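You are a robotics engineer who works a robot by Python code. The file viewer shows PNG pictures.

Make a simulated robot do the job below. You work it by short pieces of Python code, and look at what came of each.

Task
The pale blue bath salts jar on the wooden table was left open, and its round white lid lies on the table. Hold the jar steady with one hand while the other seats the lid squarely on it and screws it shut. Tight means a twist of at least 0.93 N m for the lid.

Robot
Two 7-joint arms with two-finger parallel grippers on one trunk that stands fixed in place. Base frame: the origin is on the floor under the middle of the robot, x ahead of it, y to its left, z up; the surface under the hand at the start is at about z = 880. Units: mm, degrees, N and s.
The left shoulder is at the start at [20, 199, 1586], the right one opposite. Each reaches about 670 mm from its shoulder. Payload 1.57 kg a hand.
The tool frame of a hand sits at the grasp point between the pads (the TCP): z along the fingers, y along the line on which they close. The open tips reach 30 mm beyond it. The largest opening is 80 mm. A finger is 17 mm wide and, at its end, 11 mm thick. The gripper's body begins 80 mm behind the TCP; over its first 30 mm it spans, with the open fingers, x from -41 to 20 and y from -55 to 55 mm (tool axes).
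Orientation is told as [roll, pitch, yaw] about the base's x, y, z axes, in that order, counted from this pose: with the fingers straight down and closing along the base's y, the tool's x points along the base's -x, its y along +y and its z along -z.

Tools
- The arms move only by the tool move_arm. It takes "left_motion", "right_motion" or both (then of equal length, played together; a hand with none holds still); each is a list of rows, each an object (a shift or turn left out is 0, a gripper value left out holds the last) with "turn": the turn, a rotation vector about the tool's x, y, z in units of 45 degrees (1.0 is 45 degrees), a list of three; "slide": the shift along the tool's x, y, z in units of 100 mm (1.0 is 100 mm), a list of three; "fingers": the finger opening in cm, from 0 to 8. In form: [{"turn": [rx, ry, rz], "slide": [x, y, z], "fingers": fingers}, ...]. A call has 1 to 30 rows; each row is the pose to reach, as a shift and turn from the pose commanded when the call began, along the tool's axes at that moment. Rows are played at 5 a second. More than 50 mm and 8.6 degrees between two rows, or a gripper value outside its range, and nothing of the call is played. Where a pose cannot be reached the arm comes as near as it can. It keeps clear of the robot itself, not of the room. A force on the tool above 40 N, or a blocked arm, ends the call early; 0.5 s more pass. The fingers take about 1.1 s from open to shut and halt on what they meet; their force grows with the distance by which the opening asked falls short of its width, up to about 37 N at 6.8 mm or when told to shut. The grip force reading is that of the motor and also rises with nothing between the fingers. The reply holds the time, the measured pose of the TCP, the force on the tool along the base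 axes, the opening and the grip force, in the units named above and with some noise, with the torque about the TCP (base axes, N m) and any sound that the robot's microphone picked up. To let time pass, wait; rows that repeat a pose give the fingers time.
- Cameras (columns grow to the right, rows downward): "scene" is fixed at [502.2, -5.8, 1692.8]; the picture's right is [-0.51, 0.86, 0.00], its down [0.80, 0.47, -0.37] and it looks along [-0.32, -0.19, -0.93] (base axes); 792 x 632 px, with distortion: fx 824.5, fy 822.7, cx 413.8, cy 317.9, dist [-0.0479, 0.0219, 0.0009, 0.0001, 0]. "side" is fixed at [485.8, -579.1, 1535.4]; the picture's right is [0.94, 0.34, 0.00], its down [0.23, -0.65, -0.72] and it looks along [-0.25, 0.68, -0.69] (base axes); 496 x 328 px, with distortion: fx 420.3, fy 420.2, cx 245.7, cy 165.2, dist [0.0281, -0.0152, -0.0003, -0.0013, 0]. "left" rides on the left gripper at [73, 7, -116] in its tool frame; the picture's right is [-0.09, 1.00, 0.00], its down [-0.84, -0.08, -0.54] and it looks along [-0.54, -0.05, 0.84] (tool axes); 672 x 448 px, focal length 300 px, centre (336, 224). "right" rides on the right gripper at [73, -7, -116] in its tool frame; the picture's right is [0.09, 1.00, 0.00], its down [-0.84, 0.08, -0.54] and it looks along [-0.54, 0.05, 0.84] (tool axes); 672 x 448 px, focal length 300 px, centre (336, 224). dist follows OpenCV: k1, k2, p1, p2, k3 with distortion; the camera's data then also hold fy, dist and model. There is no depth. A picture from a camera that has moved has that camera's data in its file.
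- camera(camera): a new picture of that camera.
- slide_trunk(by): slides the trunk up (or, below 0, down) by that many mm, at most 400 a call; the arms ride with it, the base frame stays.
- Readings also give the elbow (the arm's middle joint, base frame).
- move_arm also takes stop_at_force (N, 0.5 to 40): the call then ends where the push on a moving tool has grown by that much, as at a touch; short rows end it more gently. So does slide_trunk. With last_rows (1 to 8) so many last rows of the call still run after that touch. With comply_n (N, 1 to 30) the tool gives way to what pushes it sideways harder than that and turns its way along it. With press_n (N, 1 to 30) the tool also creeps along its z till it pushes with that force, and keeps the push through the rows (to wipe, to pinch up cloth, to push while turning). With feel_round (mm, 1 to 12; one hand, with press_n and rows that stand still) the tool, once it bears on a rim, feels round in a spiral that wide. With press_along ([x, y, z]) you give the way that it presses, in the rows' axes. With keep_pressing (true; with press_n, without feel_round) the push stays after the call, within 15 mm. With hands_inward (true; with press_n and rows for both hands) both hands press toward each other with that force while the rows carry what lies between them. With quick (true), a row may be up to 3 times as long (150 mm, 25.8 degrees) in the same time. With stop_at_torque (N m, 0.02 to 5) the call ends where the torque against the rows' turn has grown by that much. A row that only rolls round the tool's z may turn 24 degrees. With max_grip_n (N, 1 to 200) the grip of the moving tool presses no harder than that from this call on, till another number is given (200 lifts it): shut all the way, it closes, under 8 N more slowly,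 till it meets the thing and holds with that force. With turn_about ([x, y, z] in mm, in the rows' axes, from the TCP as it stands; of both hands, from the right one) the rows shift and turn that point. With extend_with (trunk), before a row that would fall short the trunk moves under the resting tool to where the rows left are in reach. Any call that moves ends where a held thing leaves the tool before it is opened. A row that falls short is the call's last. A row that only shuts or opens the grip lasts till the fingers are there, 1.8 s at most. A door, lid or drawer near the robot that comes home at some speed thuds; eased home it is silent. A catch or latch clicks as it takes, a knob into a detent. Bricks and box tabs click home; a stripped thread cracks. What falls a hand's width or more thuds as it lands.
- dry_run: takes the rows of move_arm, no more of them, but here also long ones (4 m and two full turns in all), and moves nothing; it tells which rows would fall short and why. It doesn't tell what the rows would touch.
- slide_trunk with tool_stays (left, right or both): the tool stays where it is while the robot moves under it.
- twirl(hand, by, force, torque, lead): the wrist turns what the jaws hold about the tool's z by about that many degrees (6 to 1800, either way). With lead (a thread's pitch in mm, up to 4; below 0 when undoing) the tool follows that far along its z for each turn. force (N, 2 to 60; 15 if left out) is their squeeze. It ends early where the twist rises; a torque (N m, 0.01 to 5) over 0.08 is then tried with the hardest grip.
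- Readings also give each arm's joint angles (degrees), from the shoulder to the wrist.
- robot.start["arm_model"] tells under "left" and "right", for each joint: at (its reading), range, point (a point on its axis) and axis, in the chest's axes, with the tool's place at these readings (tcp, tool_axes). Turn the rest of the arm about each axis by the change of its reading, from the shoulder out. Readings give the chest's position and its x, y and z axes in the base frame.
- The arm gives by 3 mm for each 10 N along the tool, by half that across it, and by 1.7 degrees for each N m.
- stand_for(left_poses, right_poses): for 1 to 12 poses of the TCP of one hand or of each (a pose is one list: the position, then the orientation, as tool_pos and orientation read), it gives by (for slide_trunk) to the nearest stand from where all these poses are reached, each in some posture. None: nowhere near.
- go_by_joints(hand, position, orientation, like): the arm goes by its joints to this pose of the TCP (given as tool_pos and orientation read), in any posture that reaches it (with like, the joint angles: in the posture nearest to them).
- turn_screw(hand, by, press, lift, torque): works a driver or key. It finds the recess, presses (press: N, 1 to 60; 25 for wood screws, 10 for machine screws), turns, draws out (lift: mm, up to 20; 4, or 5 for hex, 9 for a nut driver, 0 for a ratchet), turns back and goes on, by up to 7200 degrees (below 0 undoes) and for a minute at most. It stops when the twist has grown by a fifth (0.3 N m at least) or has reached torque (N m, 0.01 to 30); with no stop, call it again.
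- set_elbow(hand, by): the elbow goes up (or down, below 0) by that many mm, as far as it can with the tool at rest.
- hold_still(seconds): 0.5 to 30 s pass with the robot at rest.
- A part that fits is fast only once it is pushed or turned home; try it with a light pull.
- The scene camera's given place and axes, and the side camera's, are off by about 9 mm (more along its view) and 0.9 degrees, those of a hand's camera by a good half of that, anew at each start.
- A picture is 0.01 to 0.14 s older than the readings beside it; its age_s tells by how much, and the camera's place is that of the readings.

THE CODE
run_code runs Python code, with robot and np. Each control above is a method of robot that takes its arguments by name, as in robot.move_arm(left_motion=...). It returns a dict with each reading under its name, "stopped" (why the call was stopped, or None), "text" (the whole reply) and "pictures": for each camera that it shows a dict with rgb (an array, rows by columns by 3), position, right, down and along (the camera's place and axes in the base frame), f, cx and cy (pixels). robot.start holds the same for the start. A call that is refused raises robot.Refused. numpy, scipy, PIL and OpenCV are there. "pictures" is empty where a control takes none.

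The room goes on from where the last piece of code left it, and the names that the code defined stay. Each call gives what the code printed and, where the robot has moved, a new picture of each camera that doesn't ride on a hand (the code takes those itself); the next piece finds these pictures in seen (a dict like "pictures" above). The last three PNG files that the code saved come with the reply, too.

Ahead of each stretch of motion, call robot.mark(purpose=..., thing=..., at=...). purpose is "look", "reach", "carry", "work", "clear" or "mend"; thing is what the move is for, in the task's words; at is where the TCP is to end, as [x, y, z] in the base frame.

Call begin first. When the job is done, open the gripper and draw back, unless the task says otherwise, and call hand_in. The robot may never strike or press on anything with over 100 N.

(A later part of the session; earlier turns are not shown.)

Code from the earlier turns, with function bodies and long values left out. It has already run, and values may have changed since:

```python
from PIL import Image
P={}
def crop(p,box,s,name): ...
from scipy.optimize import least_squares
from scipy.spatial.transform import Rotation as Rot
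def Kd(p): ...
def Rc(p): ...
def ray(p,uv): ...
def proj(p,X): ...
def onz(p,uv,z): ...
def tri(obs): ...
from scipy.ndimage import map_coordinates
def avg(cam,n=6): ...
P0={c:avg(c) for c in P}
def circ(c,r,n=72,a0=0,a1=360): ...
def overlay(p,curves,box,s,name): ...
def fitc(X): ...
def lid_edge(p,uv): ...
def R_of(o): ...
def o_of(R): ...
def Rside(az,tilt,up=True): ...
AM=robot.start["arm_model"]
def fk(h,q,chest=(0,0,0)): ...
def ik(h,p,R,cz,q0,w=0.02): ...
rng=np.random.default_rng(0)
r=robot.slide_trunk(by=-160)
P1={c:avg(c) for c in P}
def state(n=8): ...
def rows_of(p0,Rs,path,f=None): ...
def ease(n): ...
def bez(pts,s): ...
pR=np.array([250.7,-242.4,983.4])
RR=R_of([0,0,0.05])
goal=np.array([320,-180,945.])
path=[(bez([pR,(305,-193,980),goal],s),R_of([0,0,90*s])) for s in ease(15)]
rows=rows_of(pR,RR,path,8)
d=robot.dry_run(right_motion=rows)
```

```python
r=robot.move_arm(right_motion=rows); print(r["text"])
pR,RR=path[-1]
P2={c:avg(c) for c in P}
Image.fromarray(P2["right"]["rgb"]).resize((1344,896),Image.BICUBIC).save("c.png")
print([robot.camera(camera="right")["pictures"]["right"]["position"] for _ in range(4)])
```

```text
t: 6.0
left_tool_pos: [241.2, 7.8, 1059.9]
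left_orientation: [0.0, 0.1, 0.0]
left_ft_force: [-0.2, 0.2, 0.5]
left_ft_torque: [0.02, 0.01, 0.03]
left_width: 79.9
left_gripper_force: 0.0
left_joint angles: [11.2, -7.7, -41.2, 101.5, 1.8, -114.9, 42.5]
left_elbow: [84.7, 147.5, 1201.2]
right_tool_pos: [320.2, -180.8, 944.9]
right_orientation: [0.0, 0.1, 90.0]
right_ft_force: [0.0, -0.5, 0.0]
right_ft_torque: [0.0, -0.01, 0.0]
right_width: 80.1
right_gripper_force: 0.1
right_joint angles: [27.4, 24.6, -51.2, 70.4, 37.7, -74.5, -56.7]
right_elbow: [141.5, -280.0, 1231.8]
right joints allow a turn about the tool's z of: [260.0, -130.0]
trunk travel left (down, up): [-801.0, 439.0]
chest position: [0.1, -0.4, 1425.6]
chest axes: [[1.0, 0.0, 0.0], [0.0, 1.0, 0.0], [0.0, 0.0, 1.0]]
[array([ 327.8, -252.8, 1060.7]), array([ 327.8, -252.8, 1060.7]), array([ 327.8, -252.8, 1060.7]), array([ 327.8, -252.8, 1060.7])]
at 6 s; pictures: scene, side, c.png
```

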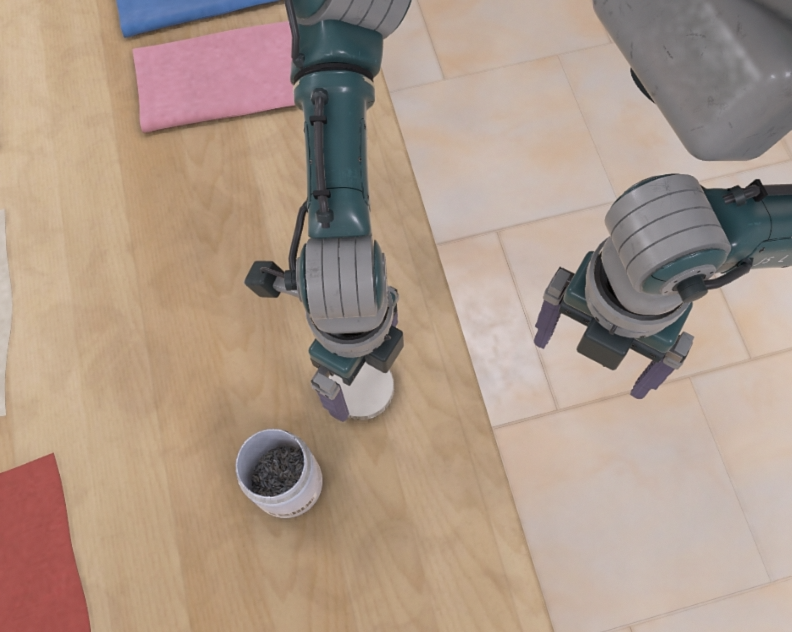

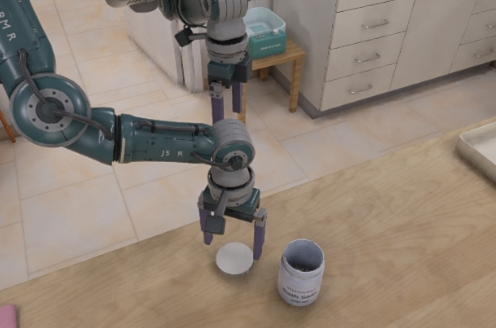

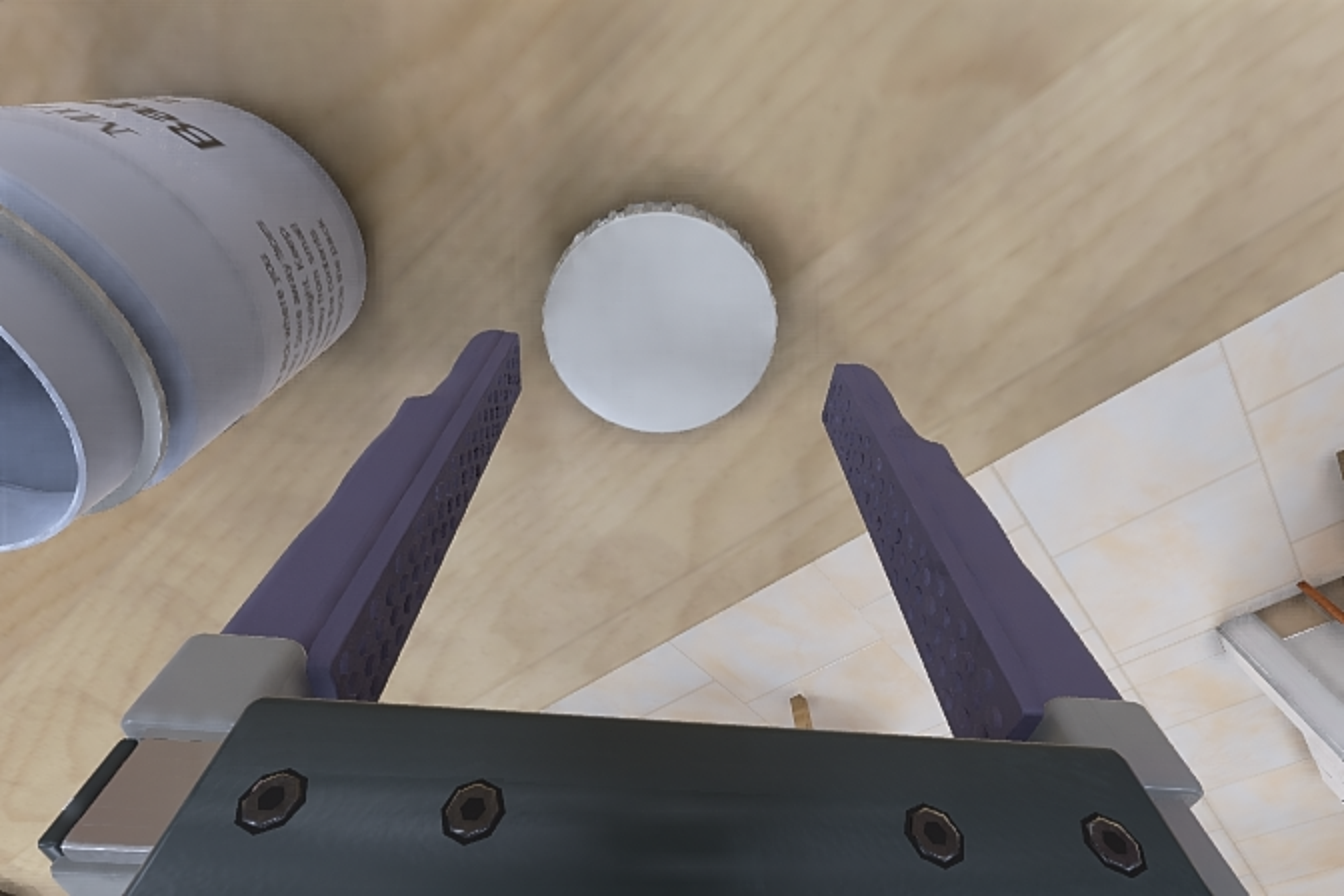

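```python
def edges(p,c,r,w=5,sign=-1,ch=2,n=90,a0=0,a1=360,minG=4):
    X=circ(c,r,n,a0,a1); U=proj(p,X); U2=proj(p,circ(c,r,n,a0+.5,a1+.5)); Uo=proj(p,circ(c,r+1,n,a0,a1))
    T=U2-U; N=np.c_[T[:,1],-T[:,0]]; N/=np.linalg.norm(N,axis=1)[:,None]; N*=np.sign(((Uo-U)*N).sum(1))[:,None]
    im=p["rgbf"][...,ch] if isinstance(ch,int) else p["rgbf"]@np.array(ch); t=np.arange(-w,w+.01,.1); out=[]
    from scipy.ndimage import gaussian_filter1d as gf, spline_filter
    sp=spline_filter(im)
    for u,nn in zip(U,N):
        if not(3<u[0]<im.shape[1]-4 and 3<u[1]<im.shape[0]-4): continue
        v=map_coordinates(sp,[u[1]+t*nn[1],u[0]+t*nn[0]],order=3,prefilter=False,mode="nearest"); g=sign*gf(v,4,order=1,mode="nearest")*10
        i=np.argmax(g)
        if g[i]>minG and 2<i<len(t)-3: out.append(u+t[i]*nn)
    return np.array(out)
def corr(p,e):
    q=dict(p); R=Rc(p); u,_,vt=np.linalg.svd(R); R=u@vt
    q["position"]=p["position"]+e[:3]@R; R2=Rot.from_rotvec(np.radians(e[3:6])).as_matrix()@R
    q["right"],q["down"],q["along"]=R2; return q
def toolcam(h):
    s=1 if h=="left" else -1
    return dict(position=np.array([72.7,7.3*s,-116.]),right=np.array([-.0927*s,.9957,0]),down=np.array([-.8365,-.0779*s,-.5424]),along=np.array([-.5401,-.0503*s,.8401]),f=300.3,cx=336.,cy=224.)
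tipsR=np.array([(258.4,166.4),(260.4,193.9),(417.5,181.4),(410.3,208.4)])
print(proj(toolcam("right"),[(8.5,-40,30),(-8.5,-40,30),(8.5,40,30),(-8.5,40,30)])-tipsR)
LO=[]
for c,p,uv,a in [("scene",P0["scene"],(360,384.5),(0,360)),("side",P0["side"],(234.4,257.6),(0,360)),("left",P0["left"],(220,159),(0,360)),("left",P1["left"],(174,210),(0,360)),("right",P0["right"],(376.5,168),(0,360)),("right",P1["right"],(396,241),(170,380)),("right",P2["right"],(330,164),(0,360))]:
    X=onz(p,uv,893)[0]; e=edges(p,X,33.7,6,a0=a[0],a1=a[1]); q,s=fitc(onz(p,e,893)); e=edges(p,(q[0],q[1],893),q[2],2,a0=a[0],a1=a[1]); q,s=fitc(onz(p,e,893)); print(c,q,s,len(e)); LO.append((c,p,e))
crop(P0["left"],(200,150,300,250),9,"a.png");crop(P0["left"],(390,140,490,240),9,"b.png")
crop(P2["right"],(260,90,400,230),7,"c.png")
```

```text
[[ 3.32  3.52]
 [ 2.58  4.94]
 [-4.13  1.6 ]
 [-3.94  2.12]]
scene [ 317.56 -178.76   33.32] 0.21490491930681263 90
side [ 319.53 -178.44   33.87] 0.1912257182120942 90
left [ 319.95 -180.15   33.51] 0.18126056335924823 90
left [ 318.49 -177.92   33.06] 0.17968680163886203 90
right [ 323.78 -184.17   34.04] 0.2996218626834301 90
right [ 324.62 -184.16   33.86] 0.20218347692476324 90
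right [ 325.14 -185.99   34.1 ] 0.33966018741759263 90
at 6 s; pictures: a.png, b.png, c.png
```

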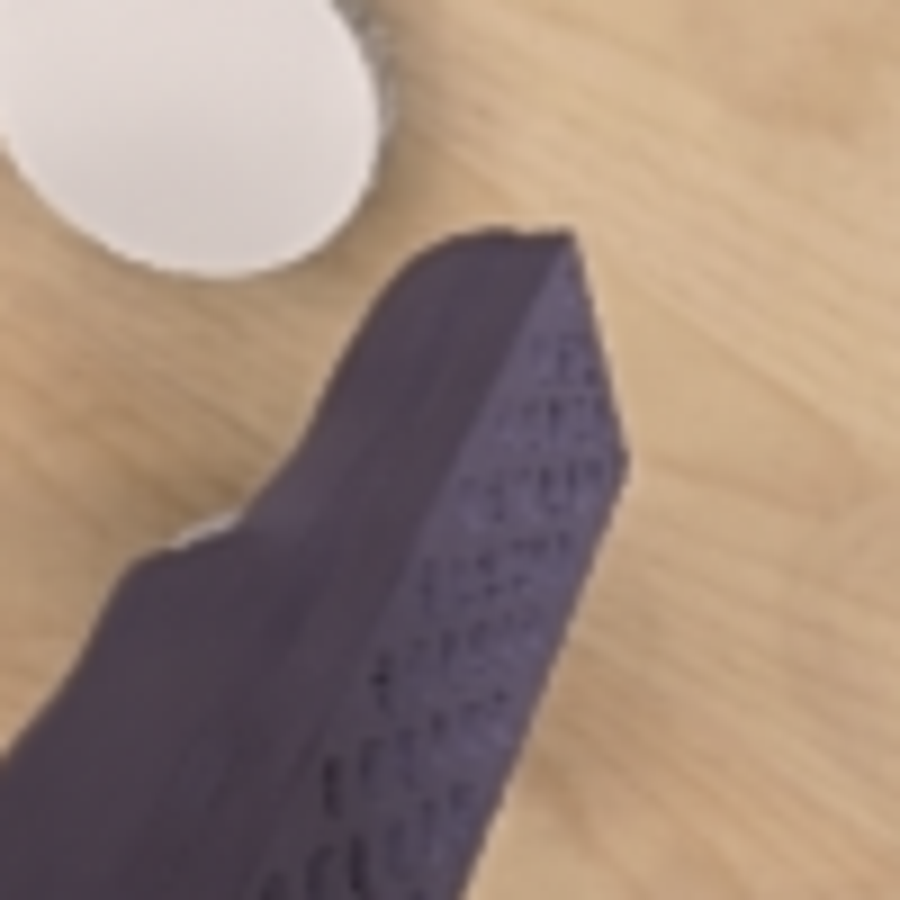

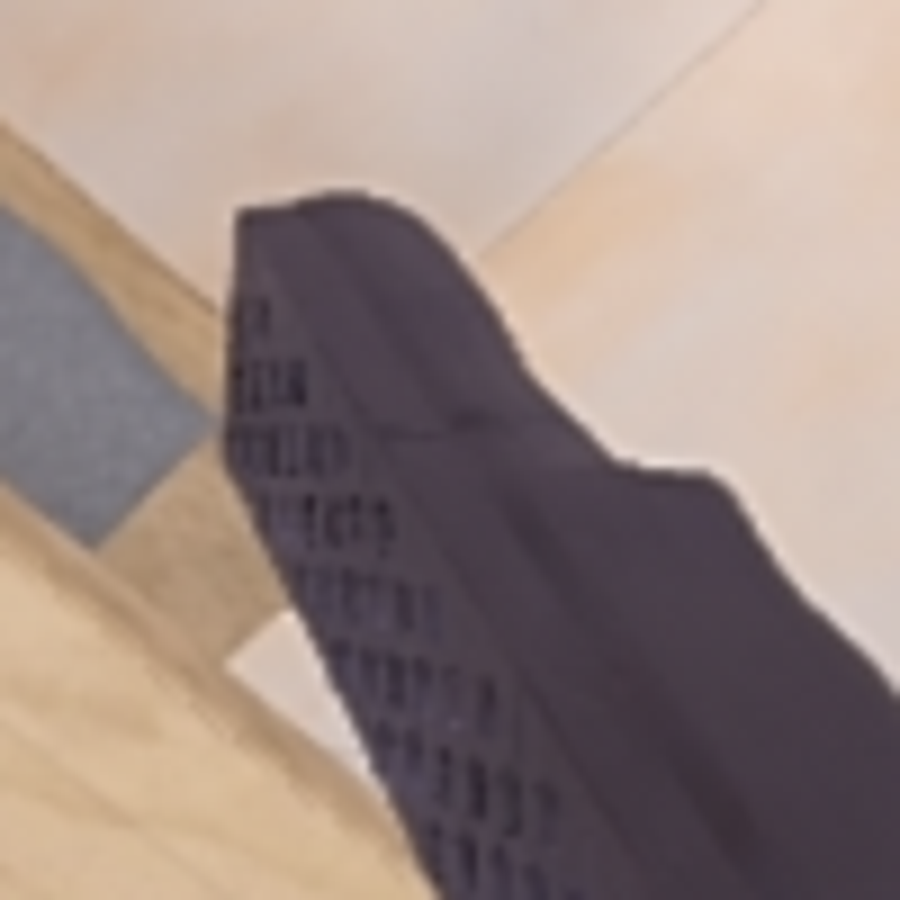

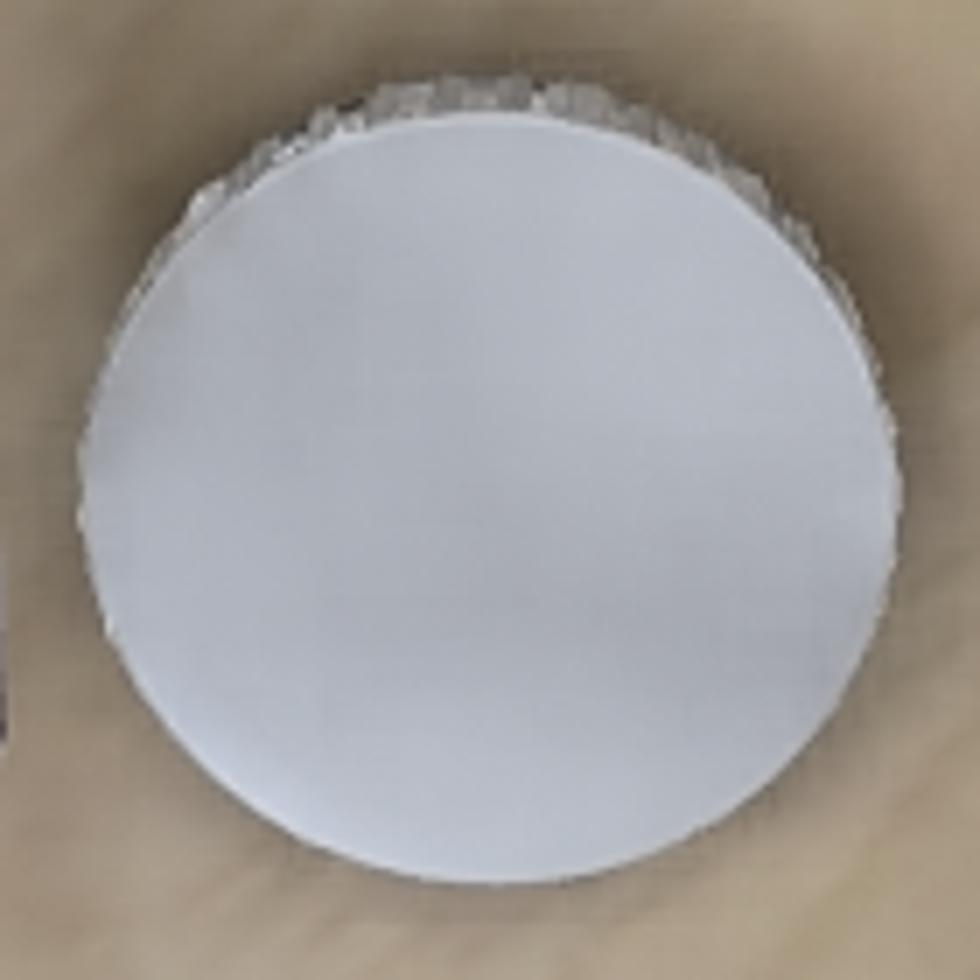

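```python
tipsL=np.array([(263.2,175.3),(269.2,200.3),(415.8,163.0),(414.2,190.6)])
# lid top edge in the close view: the clean far half, plus hand-picked points of the near half
e=edges(P2["right"],(325.14,-185.99,893),34.1,2,a0=-10,a1=180)
man=np.array([(490,112),(400,122),(300,160),(200,232),(130,330),(600,126),(700,170),(790,250),(850,330)])/7+(260,90)-.5
LO[-1]=("right",P2["right"],np.vstack([e[::3],man,man,man]))
JO=[]
for c,p,pts,s,o in [("scene",P0["scene"],[(320,493),(230,515),(160,585),(130,680),(150,762),(210,820),(295,842),(385,815),(455,745),(480,655),(460,570),(400,512)],5,(210,330)),
   ("side",P0["side"],[(715,130),(635,155),(588,230),(610,310),(665,355),(740,371),(820,345),(867,265),(845,195),(790,147)],7,(200,220)),
   ("right",P0["right"],[(290,812),(200,838),(141,915),(175,988),(285,1026),(395,985),(432,910),(385,840)],6,(310,130)),
   ("right",P2["right"],[(2,326),(40,368),(72,420),(87,470),(80,512),(50,540),(5,551)],2,(0,0))]:
    e=np.array(pts)/s+o-.5; JO.append((c,p,e)); print(c,fitc(onz(p,e,978)))
cams=["scene","side","left","right"]
def cres(p,e,c,r):
    X=onz(p,e,c[2]); d=np.hypot(X[:,0]-c[0],X[:,1]-c[1])-r
    return d
def unpack(x): return {c:x[6*i:6*i+6] for i,c in enumerate(cams)},x[24:28],x[28:32],x[32:35]
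views=[]
for c,p,e in LO+JO:
    if c in("left","right") and not any(p is v for v in views): views.append(p)
def vp(c,p,E,x,o=35):
    e=E[c].copy()
    for i,v in enumerate(views):
        if v is p: e=e+x[o+6*i:o+6*i+6]
    return corr(p,e)
def res(x):
    E,L,J,T=unpack(x); out=[]
    for c in cams: out.append(E[c]/(np.array([5,5,8,.55,.55,.55]) if c in("scene","side") else np.array([3,3,4,.33,.33,.33])))
    for c,p,e in LO: out.append(cres(vp(c,p,E,x),e,L[:3],L[3])/(.25*np.sqrt(len(e)/10)))
    for c,p,e in JO: out.append(cres(vp(c,p,E,x),e,J[:3],J[3])/.4)
    w,h,z=T
    for c,t in(("left",tipsL),("right",tipsR)): out.append(((proj(corr(toolcam(c),E[c]),[(w,-h,z),(-w,-h,z),(w,h,z),(-w,h,z)])-t)/.5).ravel())
    out.append((T-[8.5,40,30])/[.5,.4,.6])
    out.append((x[35:].reshape(-1,6)/[.3,.3,.3,.05,.05,.05]).ravel())
    return np.concatenate(out)
x0=np.r_[np.zeros(24),322,-182,893,33.5,442,-192,978,30.5,8.5,40,30,np.zeros(6*len(views))]
s=least_squares(res,x0); sd=np.sqrt(np.diag(np.linalg.inv(s.jac.T@s.jac)))
print(unpack(s.x));print(unpack(sd));print(2*s.cost); print(s.x[35:].reshape(-1,6))
E,L,J,T=unpack(s.x); xs=s.x
cv=[circ(J[:3],J[3]),circ((J[0],J[1],880),33.5),circ(L[:3],L[3]),circ((L[0],L[1],880),L[3]+.5)]
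overlay(vp("right",P2["right"],E,xs),cv,(0,30,420,300),3,"a.png")
overlay(vp("right",P1["right"],E,xs),cv,(310,180,450,360),6,"b.png")
overlay(vp("left",P1["left"],E,xs),cv,(120,160,230,250),8,"c.png")
```

```text
scene (array([ 437.72, -189.75,   30.76]), np.float64(0.34937270784794483))
side (array([ 441.52, -190.33,   31.66]), np.float64(0.4721304242816407))
right (array([ 447.28, -197.33,   30.85]), np.float64(0.27520424497908025))
right (array([ 449.65, -198.09,   31.92]), np.float64(0.13771150797636159))
({'scene': array([ -7.15,   5.8 , -13.03,  -0.14,  -0.  ,  -0.49]), 'side': array([ 5.58, -0.25, -1.4 ,  0.45,  0.1 , -0.15]), 'left': array([-3.43,  4.77, -3.19,  0.03, -0.34,  0.38]), 'right': array([-0.91,  0.85,  2.76,  0.12, -0.26,  0.54])}, array([ 325.53, -183.83,  892.6 ,   33.8 ]), array([ 447.37, -195.69,  978.49,   31.13]), array([ 8.02, 41.13, 30.18]))
({'scene': array([3.05, 3.65, 2.37, 0.24, 0.19, 0.34]), 'side': array([2.88, 3.17, 2.18, 0.23, 0.23, 0.26]), 'left': array([0.39, 0.52, 1.1 , 0.13, 0.11, 0.13]), 'right': array([0.45, 0.45, 0.98, 0.11, 0.14, 0.13])}, array([0.32, 0.34, 0.93, 0.07]), array([0.55, 0.54, 0.95, 0.1 ]), array([0.11, 0.23, 0.58]))
141.40186172141026
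[[ 0.06 -0.11  0.1  -0.02 -0.03 -0.01]
 [-0.    0.09 -0.09  0.02  0.01  0.01]
 [ 0.13 -0.16  0.17 -0.   -0.02  0.  ]
 [ 0.   -0.16 -0.05 -0.01 -0.    0.  ]
 [-0.16 -0.   -0.33 -0.01  0.01  0.  ]]
at 6 s; pictures: a.png, b.png, c.png
```

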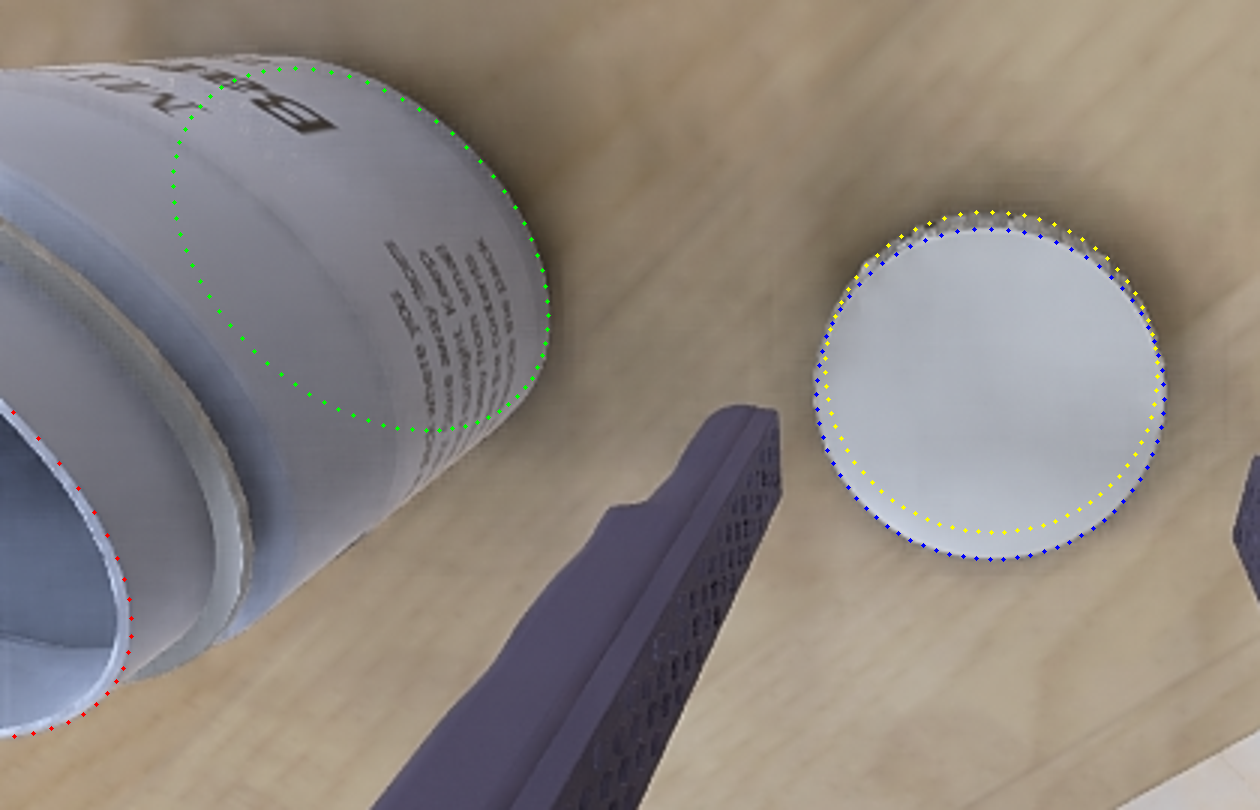

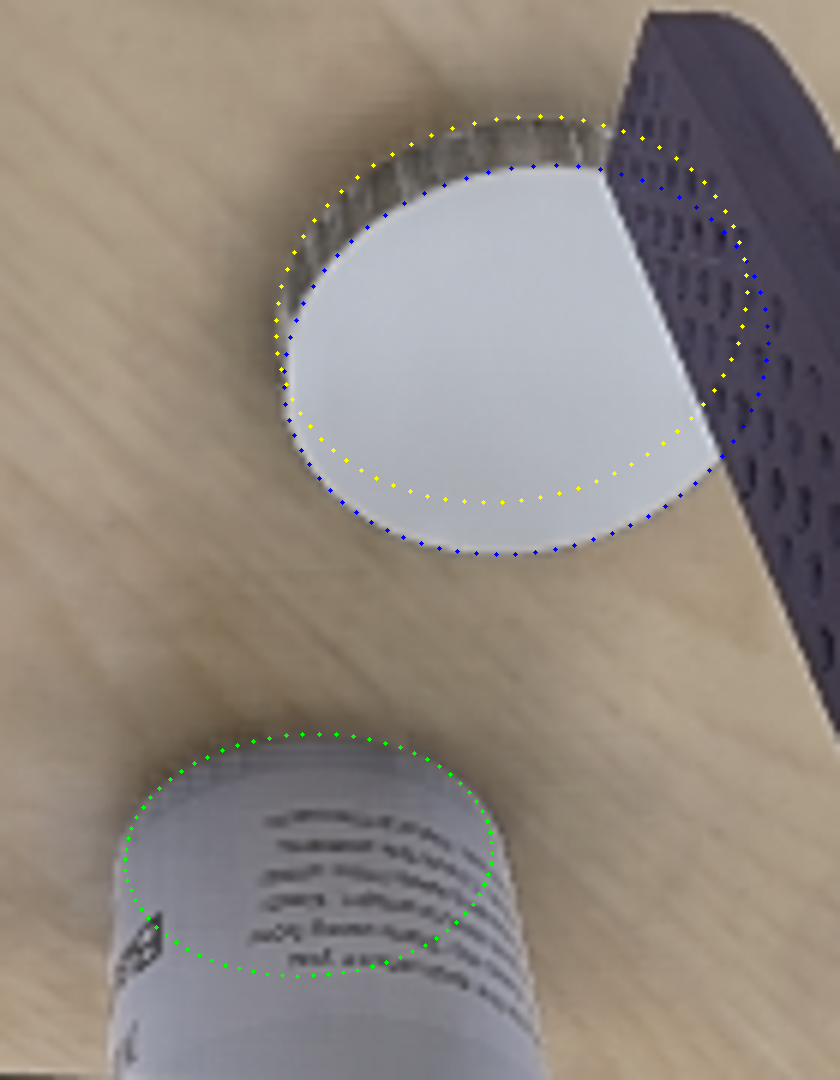

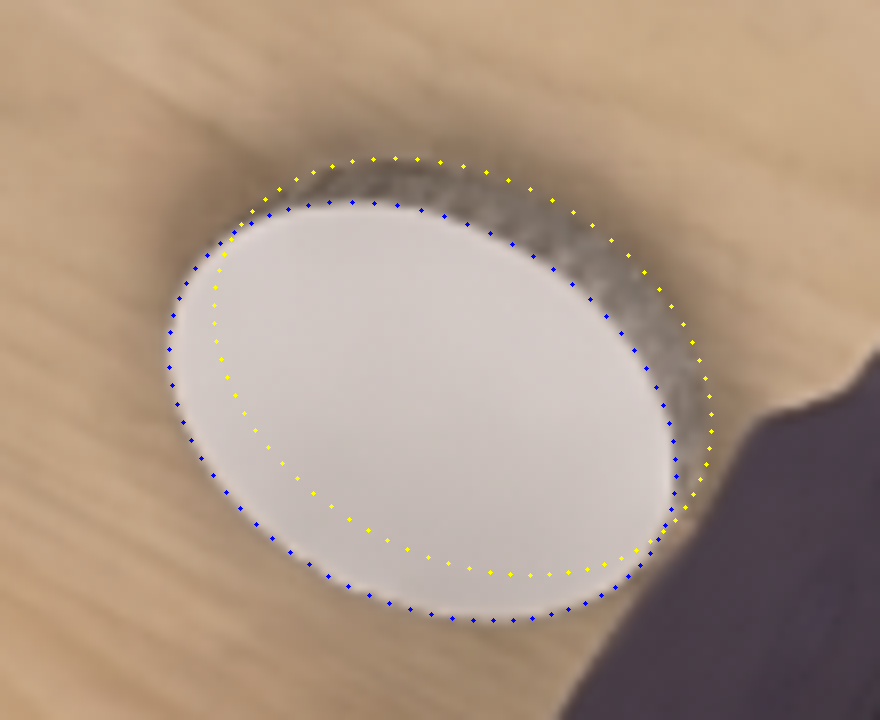

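```python
goal=np.array([325.4,-183.6,912.8])
robot.mark(purpose="reach",thing="round white lid",at=goal.tolist())
path=[(bez([pR,(325.4,-183.6,938),(325.4,-183.6,930),goal],s),RR) for s in ease(6)]
r=robot.move_arm(right_motion=rows_of(pR,RR,path,8),stop_at_force=6); print(r["stopped"],r["right_tool_pos"],r["right_ft_force"])
if not r["stopped"]:
    pR=goal
    P3={c:avg(c) for c in ("right",)}
    r=robot.move_arm(right_motion=[{"fingers":0}]); print(r["text"])
P4={c:avg(c) for c in P}
crop(P4["right"],(220,110,460,290),5,"a.png"); crop(P4["left"],(90,130,250,280),6,"b.png")
```

```text
None [325.8, -182.0, 913.1] [0.6, -0.3, 0.2]
t: 9.2
left_tool_pos: [241.2, 7.8, 1059.9]
left_orientation: [0.0, 0.1, 0.0]
left_ft_force: [-0.7, -0.3, -0.6]
left_mean force: [-0.03, 0.02, -0.01]
left_ft_torque: [-0.01, 0.0, 0.02]
left_width: 79.9
left_gripper_force: 0.1
left_joint angles: [11.2, -7.7, -41.1, 101.5, 1.8, -114.9, 42.5]
left_elbow: [84.7, 147.5, 1201.2]
right_tool_pos: [325.9, -182.0, 913.1]
right_orientation: [-0.1, 0.1, 89.9]
right_ft_force: [0.0, 0.5, -0.2]
right_mean force: [0.13, 0.09, 0.16]
right_ft_torque: [0.0, 0.03, -0.04]
right_width: 66.7
right_gripper_force: 36.9
right_joint angles: [29.1, 19.1, -51.8, 55.5, 37.5, -66.2, -62.0]
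right_elbow: [144.9, -256.0, 1230.3]
right joints allow a turn about the tool's z of: [270.0, -120.0]
trunk travel left (down, up): [-801.0, 439.0]
chest position: [0.1, -0.4, 1425.6]
chest axes: [[1.0, 0.0, 0.0], [0.0, 1.0, 0.0], [0.0, 0.0, 1.0]]
at 9 s; pictures: scene, side, a.png, b.png
```

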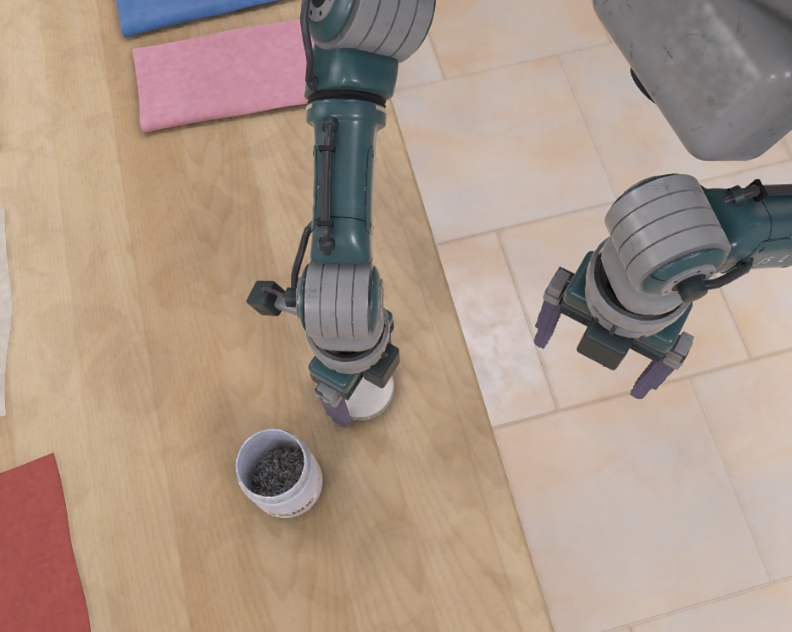

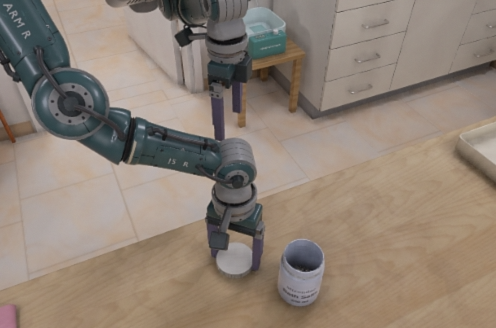

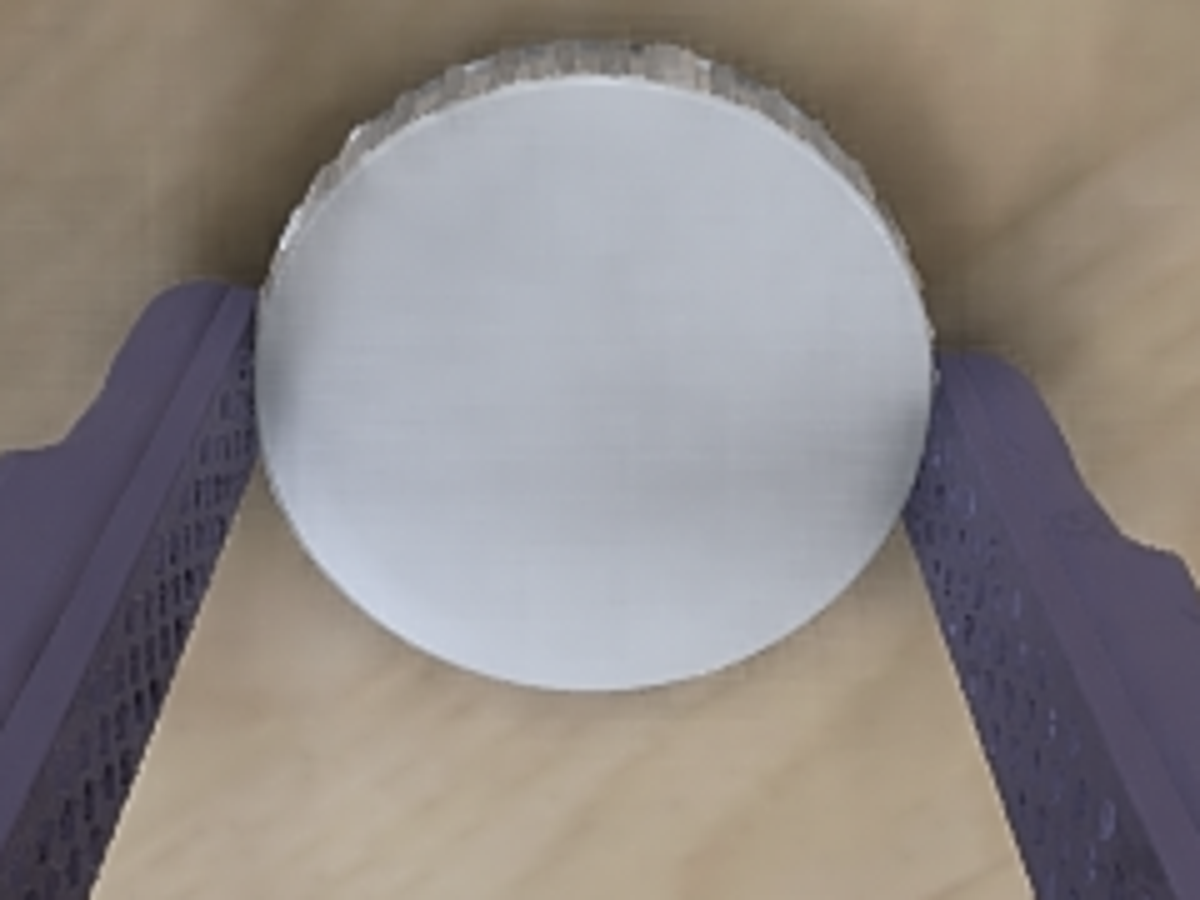

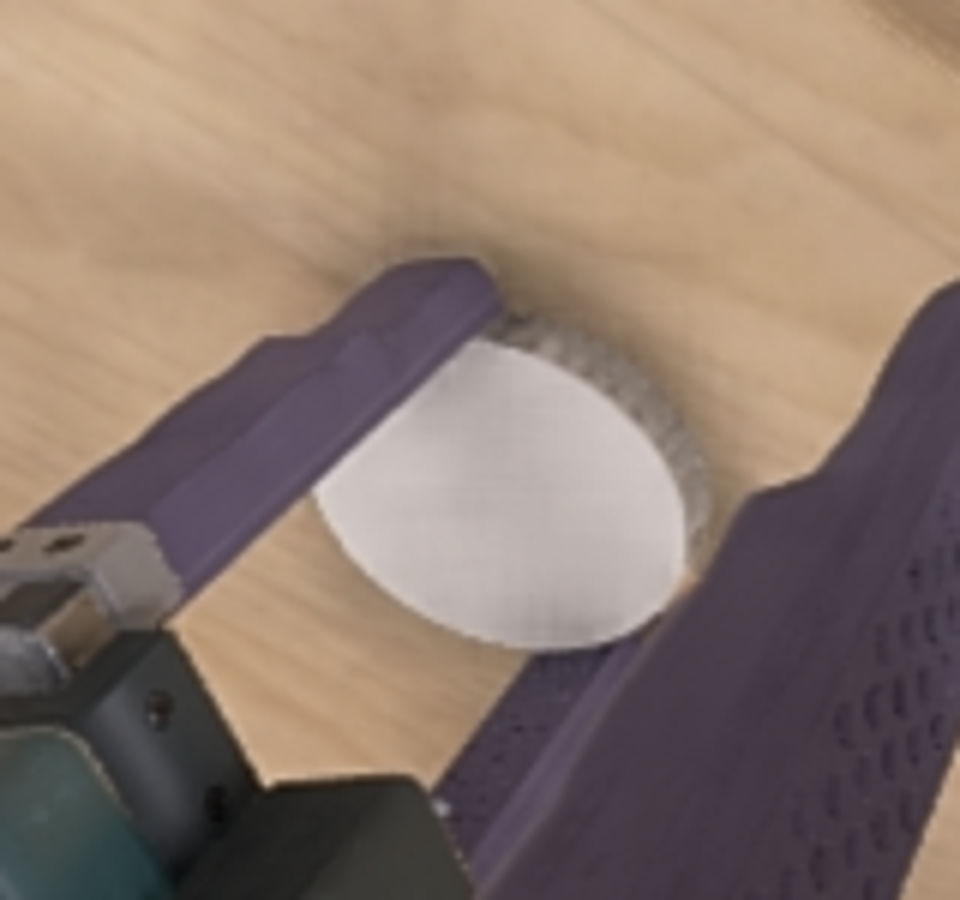

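```python
goal=np.array([408,-193,1027.])
path=[(bez([pR,pR+(0,0,70),(328,-184,1036),(355,-187,1029),goal],s),R_of([0,0,90+90*(s**1.3)])) for s in ease(18)]
print(np.array([p for p,_ in path]))
rows=rows_of(pR,RR,path)
d=robot.dry_run(right_motion=rows); print(d["text"])
if "every row" in d["text"]:
    robot.mark(purpose="carry",thing="round white lid",at=goal.tolist())
    r=robot.move_arm(right_motion=rows); print(r["text"]); pR,RR=path[-1]
    P5={c:avg(c) for c in P}
    Image.fromarray(P5["right"]["rgb"]).resize((1344,896),Image.BICUBIC).save("c.png")
```

```text
[[ 325.41 -183.6   919.56]
 [ 325.47 -183.61  928.8 ]
 [ 325.65 -183.63  940.11]
 [ 326.08 -183.69  952.91]
 [ 326.91 -183.79  966.48]
 [ 328.39 -183.97  979.99]
 [ 330.74 -184.24  992.63]
 [ 334.2  -184.64 1003.69]
 [ 338.94 -185.19 1012.69]
 [ 345.01 -185.88 1019.41]
 [ 352.34 -186.71 1023.93]
 [ 360.71 -187.66 1026.56]
 [ 369.77 -188.68 1027.77]
 [ 379.05 -189.73 1028.05]
 [ 388.01 -190.74 1027.86]
 [ 396.13 -191.66 1027.52]
 [ 402.92 -192.43 1027.21]
 [ 408.   -193.   1027.  ]]
every row is in reach
t: 13.4
left_tool_pos: [241.2, 7.8, 1059.9]
left_orientation: [0.0, 0.1, 0.0]
left_ft_force: [0.2, -0.7, 1.1]
left_ft_torque: [0.0, -0.01, 0.02]
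left_width: 79.9
left_gripper_force: 0.0
left_joint angles: [11.2, -7.7, -41.1, 101.5, 1.8, -114.9, 42.5]
left_elbow: [84.7, 147.5, 1201.2]
right_tool_pos: [409.1, -192.8, 1028.3]
right_orientation: [0.0, 0.2, -180.0]
right_ft_force: [0.2, -0.4, 0.8]
right_ft_torque: [-0.01, 0.01, -0.01]
right_width: 66.7
right_gripper_force: 37.0
right_joint angles: [52.4, 23.5, -63.3, 55.7, 56.4, -78.3, -152.6]
right_elbow: [205.7, -272.8, 1297.1]
right joints allow a turn about the tool's z of: [360.0, -20.0]
trunk travel left (down, up): [-801.0, 439.0]
chest position: [0.1, -0.4, 1425.6]
chest axes: [[1.0, 0.0, 0.0], [0.0, 1.0, -0.0001], [0.0, 0.0001, 1.0]]
at 13 s; pictures: scene, side, c.png
```

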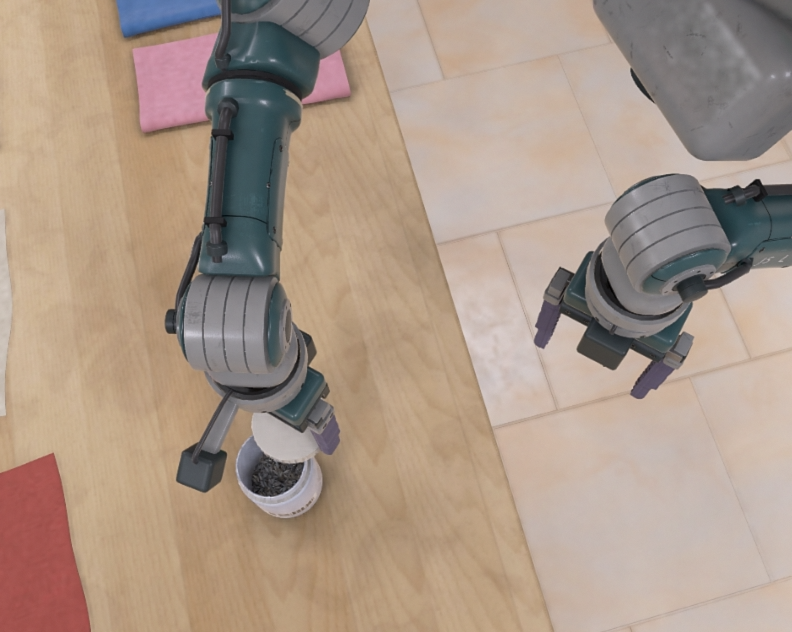

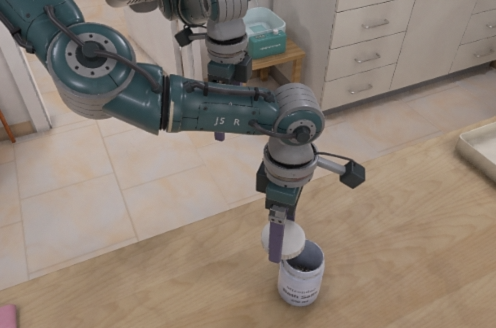

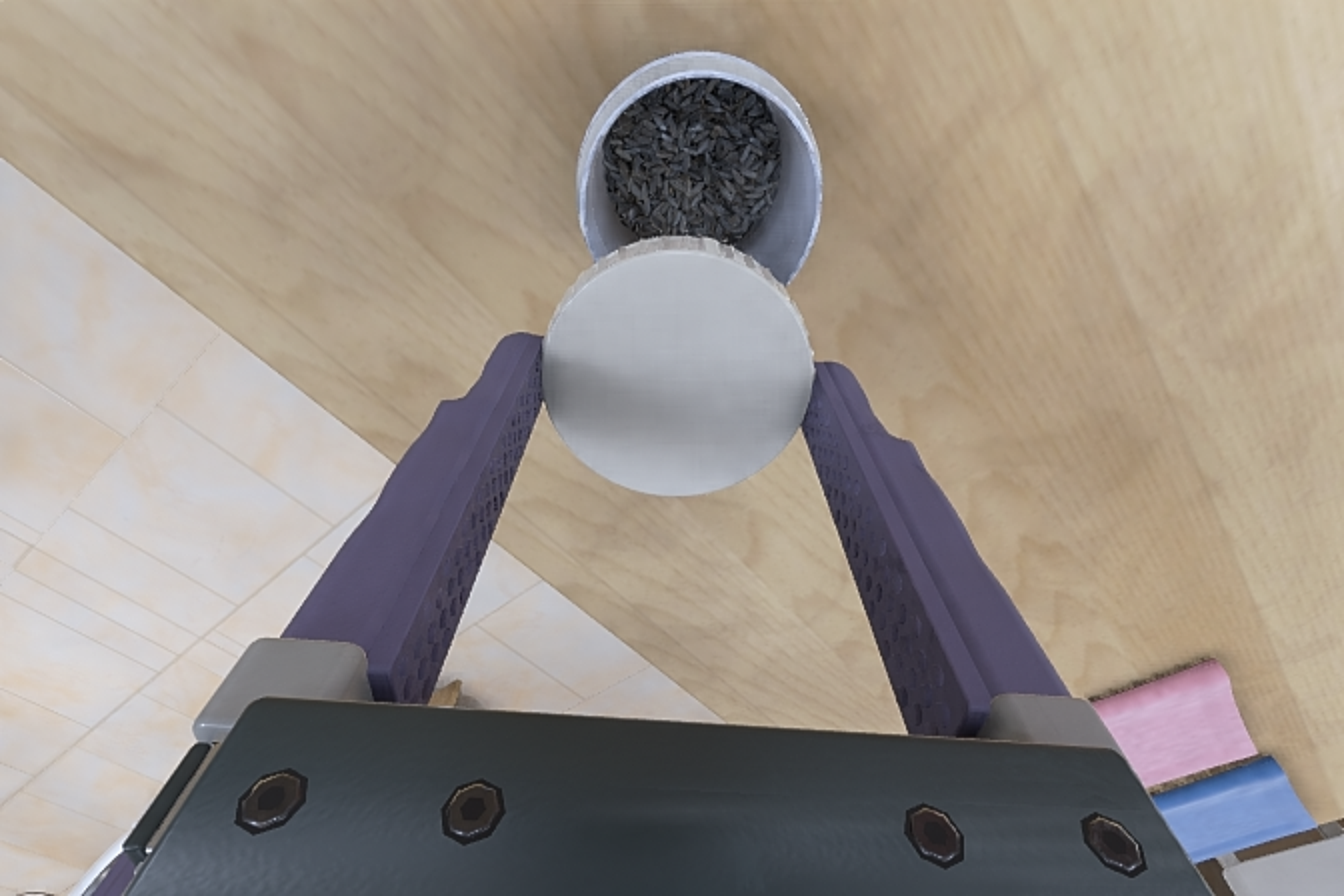

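```python
def ik3(h,p,R,cz,q0,j3):
    rg=np.array(AM[h]["range"]); ch=np.array([0,0,cz])
    def f(q):
        a,B,_=fk(h,q,ch); return np.r_[a-p,np.degrees(Rot.from_matrix(B@R.T).as_rotvec())*3,.1*(q[2]-j3)]
    s=least_squares(f,np.clip(q0,rg[:,0]+.1,rg[:,1]-.1),bounds=(rg[:,0],rg[:,1])); return s.x,np.linalg.norm(s.fun[:6])
G=np.array([447.4,-195.7,923])
for az,tilt in((-40,15),(-45,15)):
  RL=Rside(az,tilt); pre=G-170*RL[:,2]; pre[2]=945
  print(robot.stand_for(left_poses=[[*G,*o_of(RL)]],right_poses=[[447,-196,1000,0,0,180],[447,-196,1000,0,0,0]])["text"])
  for cz in(1206,):
    for j3 in(-50,-70,-90):
        q=np.array([20,10,j3,100,-30,-40,-80.]); print(az,cz,j3)
        for s in(0,.33,.66,1):
            q,e=ik3("left",pre+(G-pre)*s,RL,cz,q,j3); print("   ",q.round(0),round(e,1),fk("left",q,np.array([0,0,cz]))[2][3].round(0))
crop(P5["right"],(275,15,425,160),7,"a.png")
```

```text
by: None
-40 1206 -50
    [  -2.    8.  -50.  113.  -17.  -32. -160.] 0.0 [ 27. 211. 966.]
    [   7.   -1.  -50.   97.  -17.  -29. -158.] 0.0 [ 66. 176. 971.]
    [  18.   -9.  -50.   77.  -20.  -23. -151.] 0.0 [106. 141. 989.]
    [  32.  -20.  -50.   47.  -39.  -13. -126.] 0.0 [ 150.   97. 1031.]
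-40 1206 -70
    [  16.   18.  -70.  113.  -31.  -42. -125.] 0.0 [ 95. 250. 983.]
    [  24.    9.  -70.   97.  -29.  -38. -123.] 0.0 [125. 212. 990.]
    [  31.   -1.  -70.   77.  -30.  -31. -117.] 0.0 [ 152.  169. 1007.]
    [ 41. -16. -70.  47. -43. -19. -99.] 0.0 [ 172.  110. 1042.]
-40 1206 -90
    [  35.   21.  -90.  113.  -35.  -53. -103.] 0.0 [ 154.  262. 1016.]
    [ 41.  12. -90.  97. -32. -47. -99.] 0.0 [ 178.  223. 1026.]
    [ 46.   1. -90.  77. -31. -39. -93.] 0.0 [ 193.  178. 1040.]
    [ 50. -14. -90.  47. -39. -26. -79.] 0.0 [ 193.  115. 1061.]
by: None
-45 1206 -50
    [   4.   14.  -50.  113.   -4.  -30. -164.] 0.0 [ 52. 238. 971.]
    [  11.    4.  -50.   97.   -2.  -27. -166.] 0.0 [ 84. 195. 974.]
    [  20.   -6.  -50.   77.   -3.  -21. -165.] 0.0 [118. 155. 991.]
    [  34.  -18.  -50.   47.  -11.   -8. -153.] 0.0 [ 157.  105. 1032.]
-45 1206 -70
    [  21.   24.  -70.  113.  -23.  -35. -126.] 0.0 [111. 272. 996.]
    [  27.   13.  -70.   97.  -21.  -31. -126.] 0.0 [137. 229. 998.]
    [  34.    2.  -70.   77.  -23.  -25. -122.] 0.0 [ 161.  182. 1011.]
    [  42.  -14.  -70.   47.  -39.  -13. -103.] 0.0 [ 178.  119. 1044.]
-45 1206 -90
    [  39.   27.  -90.  113.  -32.  -44. -102.] 0.0 [ 162.  282. 1031.]
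    [ 44.  16. -90.  97. -30. -39. -98.] 0.0 [ 185.  240. 1035.]
    [ 48.   4. -90.  77. -30. -32. -93.] 0.0 [ 198.  191. 1045.]
    [ 51. -12. -90.  47. -43. -19. -76.] 0.0 [ 198.  123. 1063.]
at 13 s; pictures: scene, side, a.png
```

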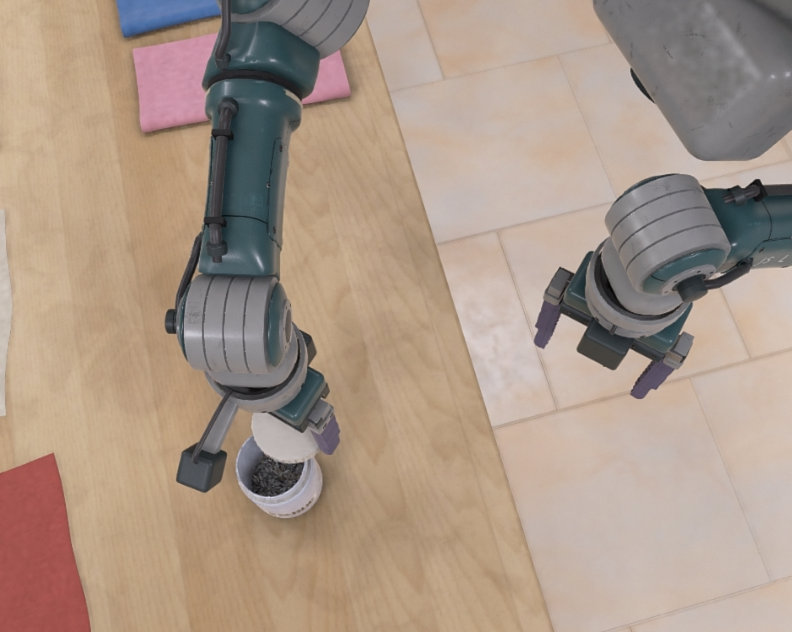

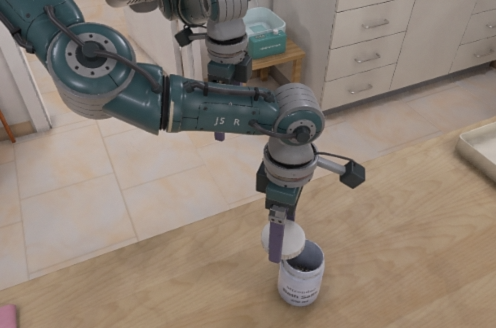

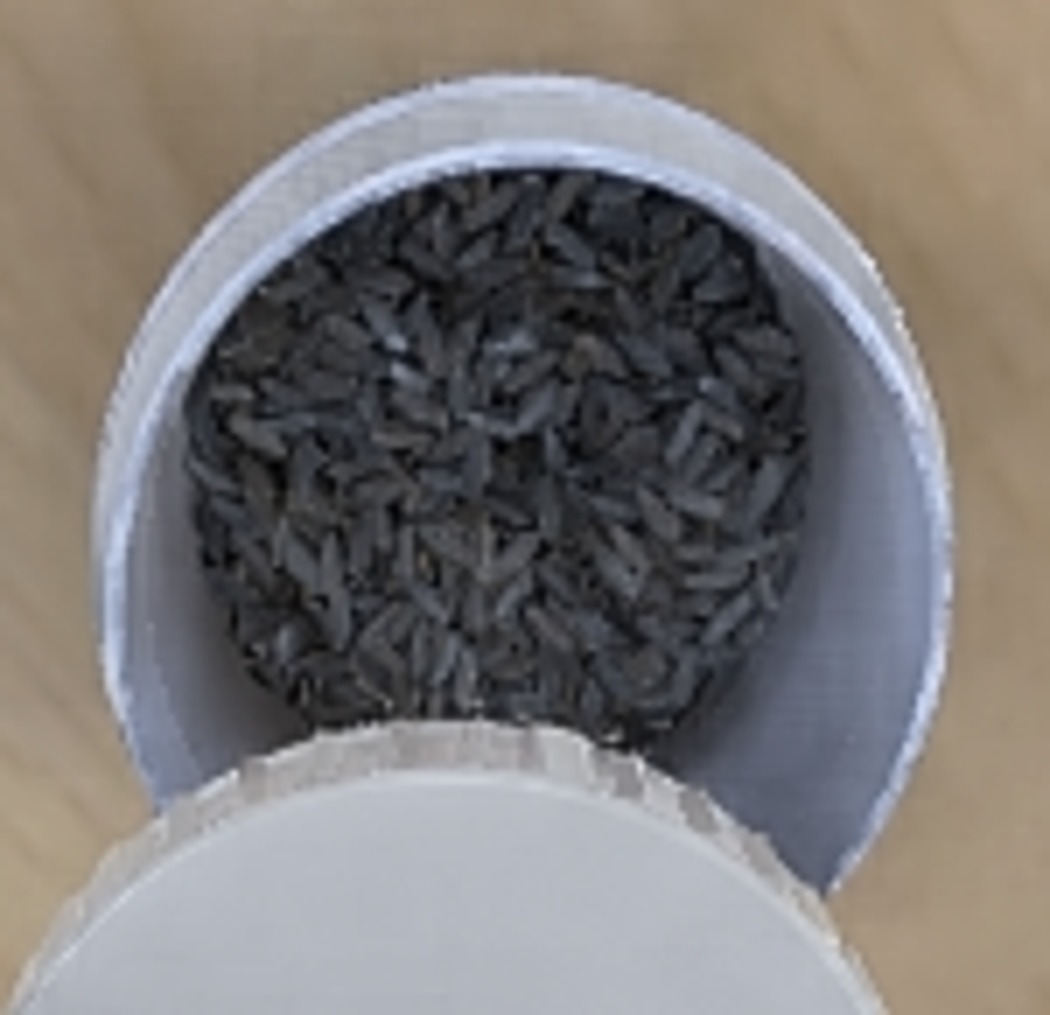

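```python
for dz in (180,220,240,270,300,340):
    out=[]
    for az,tilt in((-30,15),(-35,15),(-40,15),(-45,15),(-40,22),(-45,22)):
        out.append(robot.stand_for(left_poses=[[*(G+(0,0,dz)),*o_of(Rside(az,tilt))]])["text"])
    outr=[robot.stand_for(right_poses=[[*p[:2],p[2]+dz,0,0,y]])["text"] for p,y in(((409,-193,1028),180),((447,-196,1020),180),((447,-196,1000),90),((447,-196,1000),20),((447,-196,1000),-90))]
    print(dz,out,outr)
```

```text
180 ['by: -300.0', 'by: -300.0', 'by: -300.0', 'by: -300.0', 'by: -200.0', 'by: -200.0'] ['by: 0.0', 'by: 0.0', 'by: 0.0', 'by: 0.0', 'by: 0.0']
220 ['by: -200.0', 'by: -200.0', 'by: -200.0', 'by: -200.0', 'by: -200.0', 'by: -200.0'] ['by: 0.0', 'by: 0.0', 'by: 0.0', 'by: 0.0', 'by: 0.0']
240 ['by: -200.0', 'by: -200.0', 'by: -200.0', 'by: -200.0', 'by: -200.0', 'by: -200.0'] ['by: 0.0', 'by: 0.0', 'by: 0.0', 'by: 0.0', 'by: 0.0']
270 ['by: -200.0', 'by: -200.0', 'by: -200.0', 'by: -200.0', 'by: -100.0', 'by: -100.0'] ['by: 100.0', 'by: 100.0', 'by: 0.0', 'by: 0.0', 'by: 0.0']
300 ['by: -100.0', 'by: -100.0', 'by: -100.0', 'by: -100.0', 'by: -100.0', 'by: -100.0'] ['by: 100.0', 'by: 100.0', 'by: 100.0', 'by: 100.0', 'by: 100.0']
340 ['by: -100.0', 'by: -100.0', 'by: -100.0', 'by: -100.0', 'by: -100.0', 'by: -100.0'] ['by: 100.0', 'by: 100.0', 'by: 100.0', 'by: 100.0', 'by: 100.0']
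at 13 s; pictures: scene, side
```

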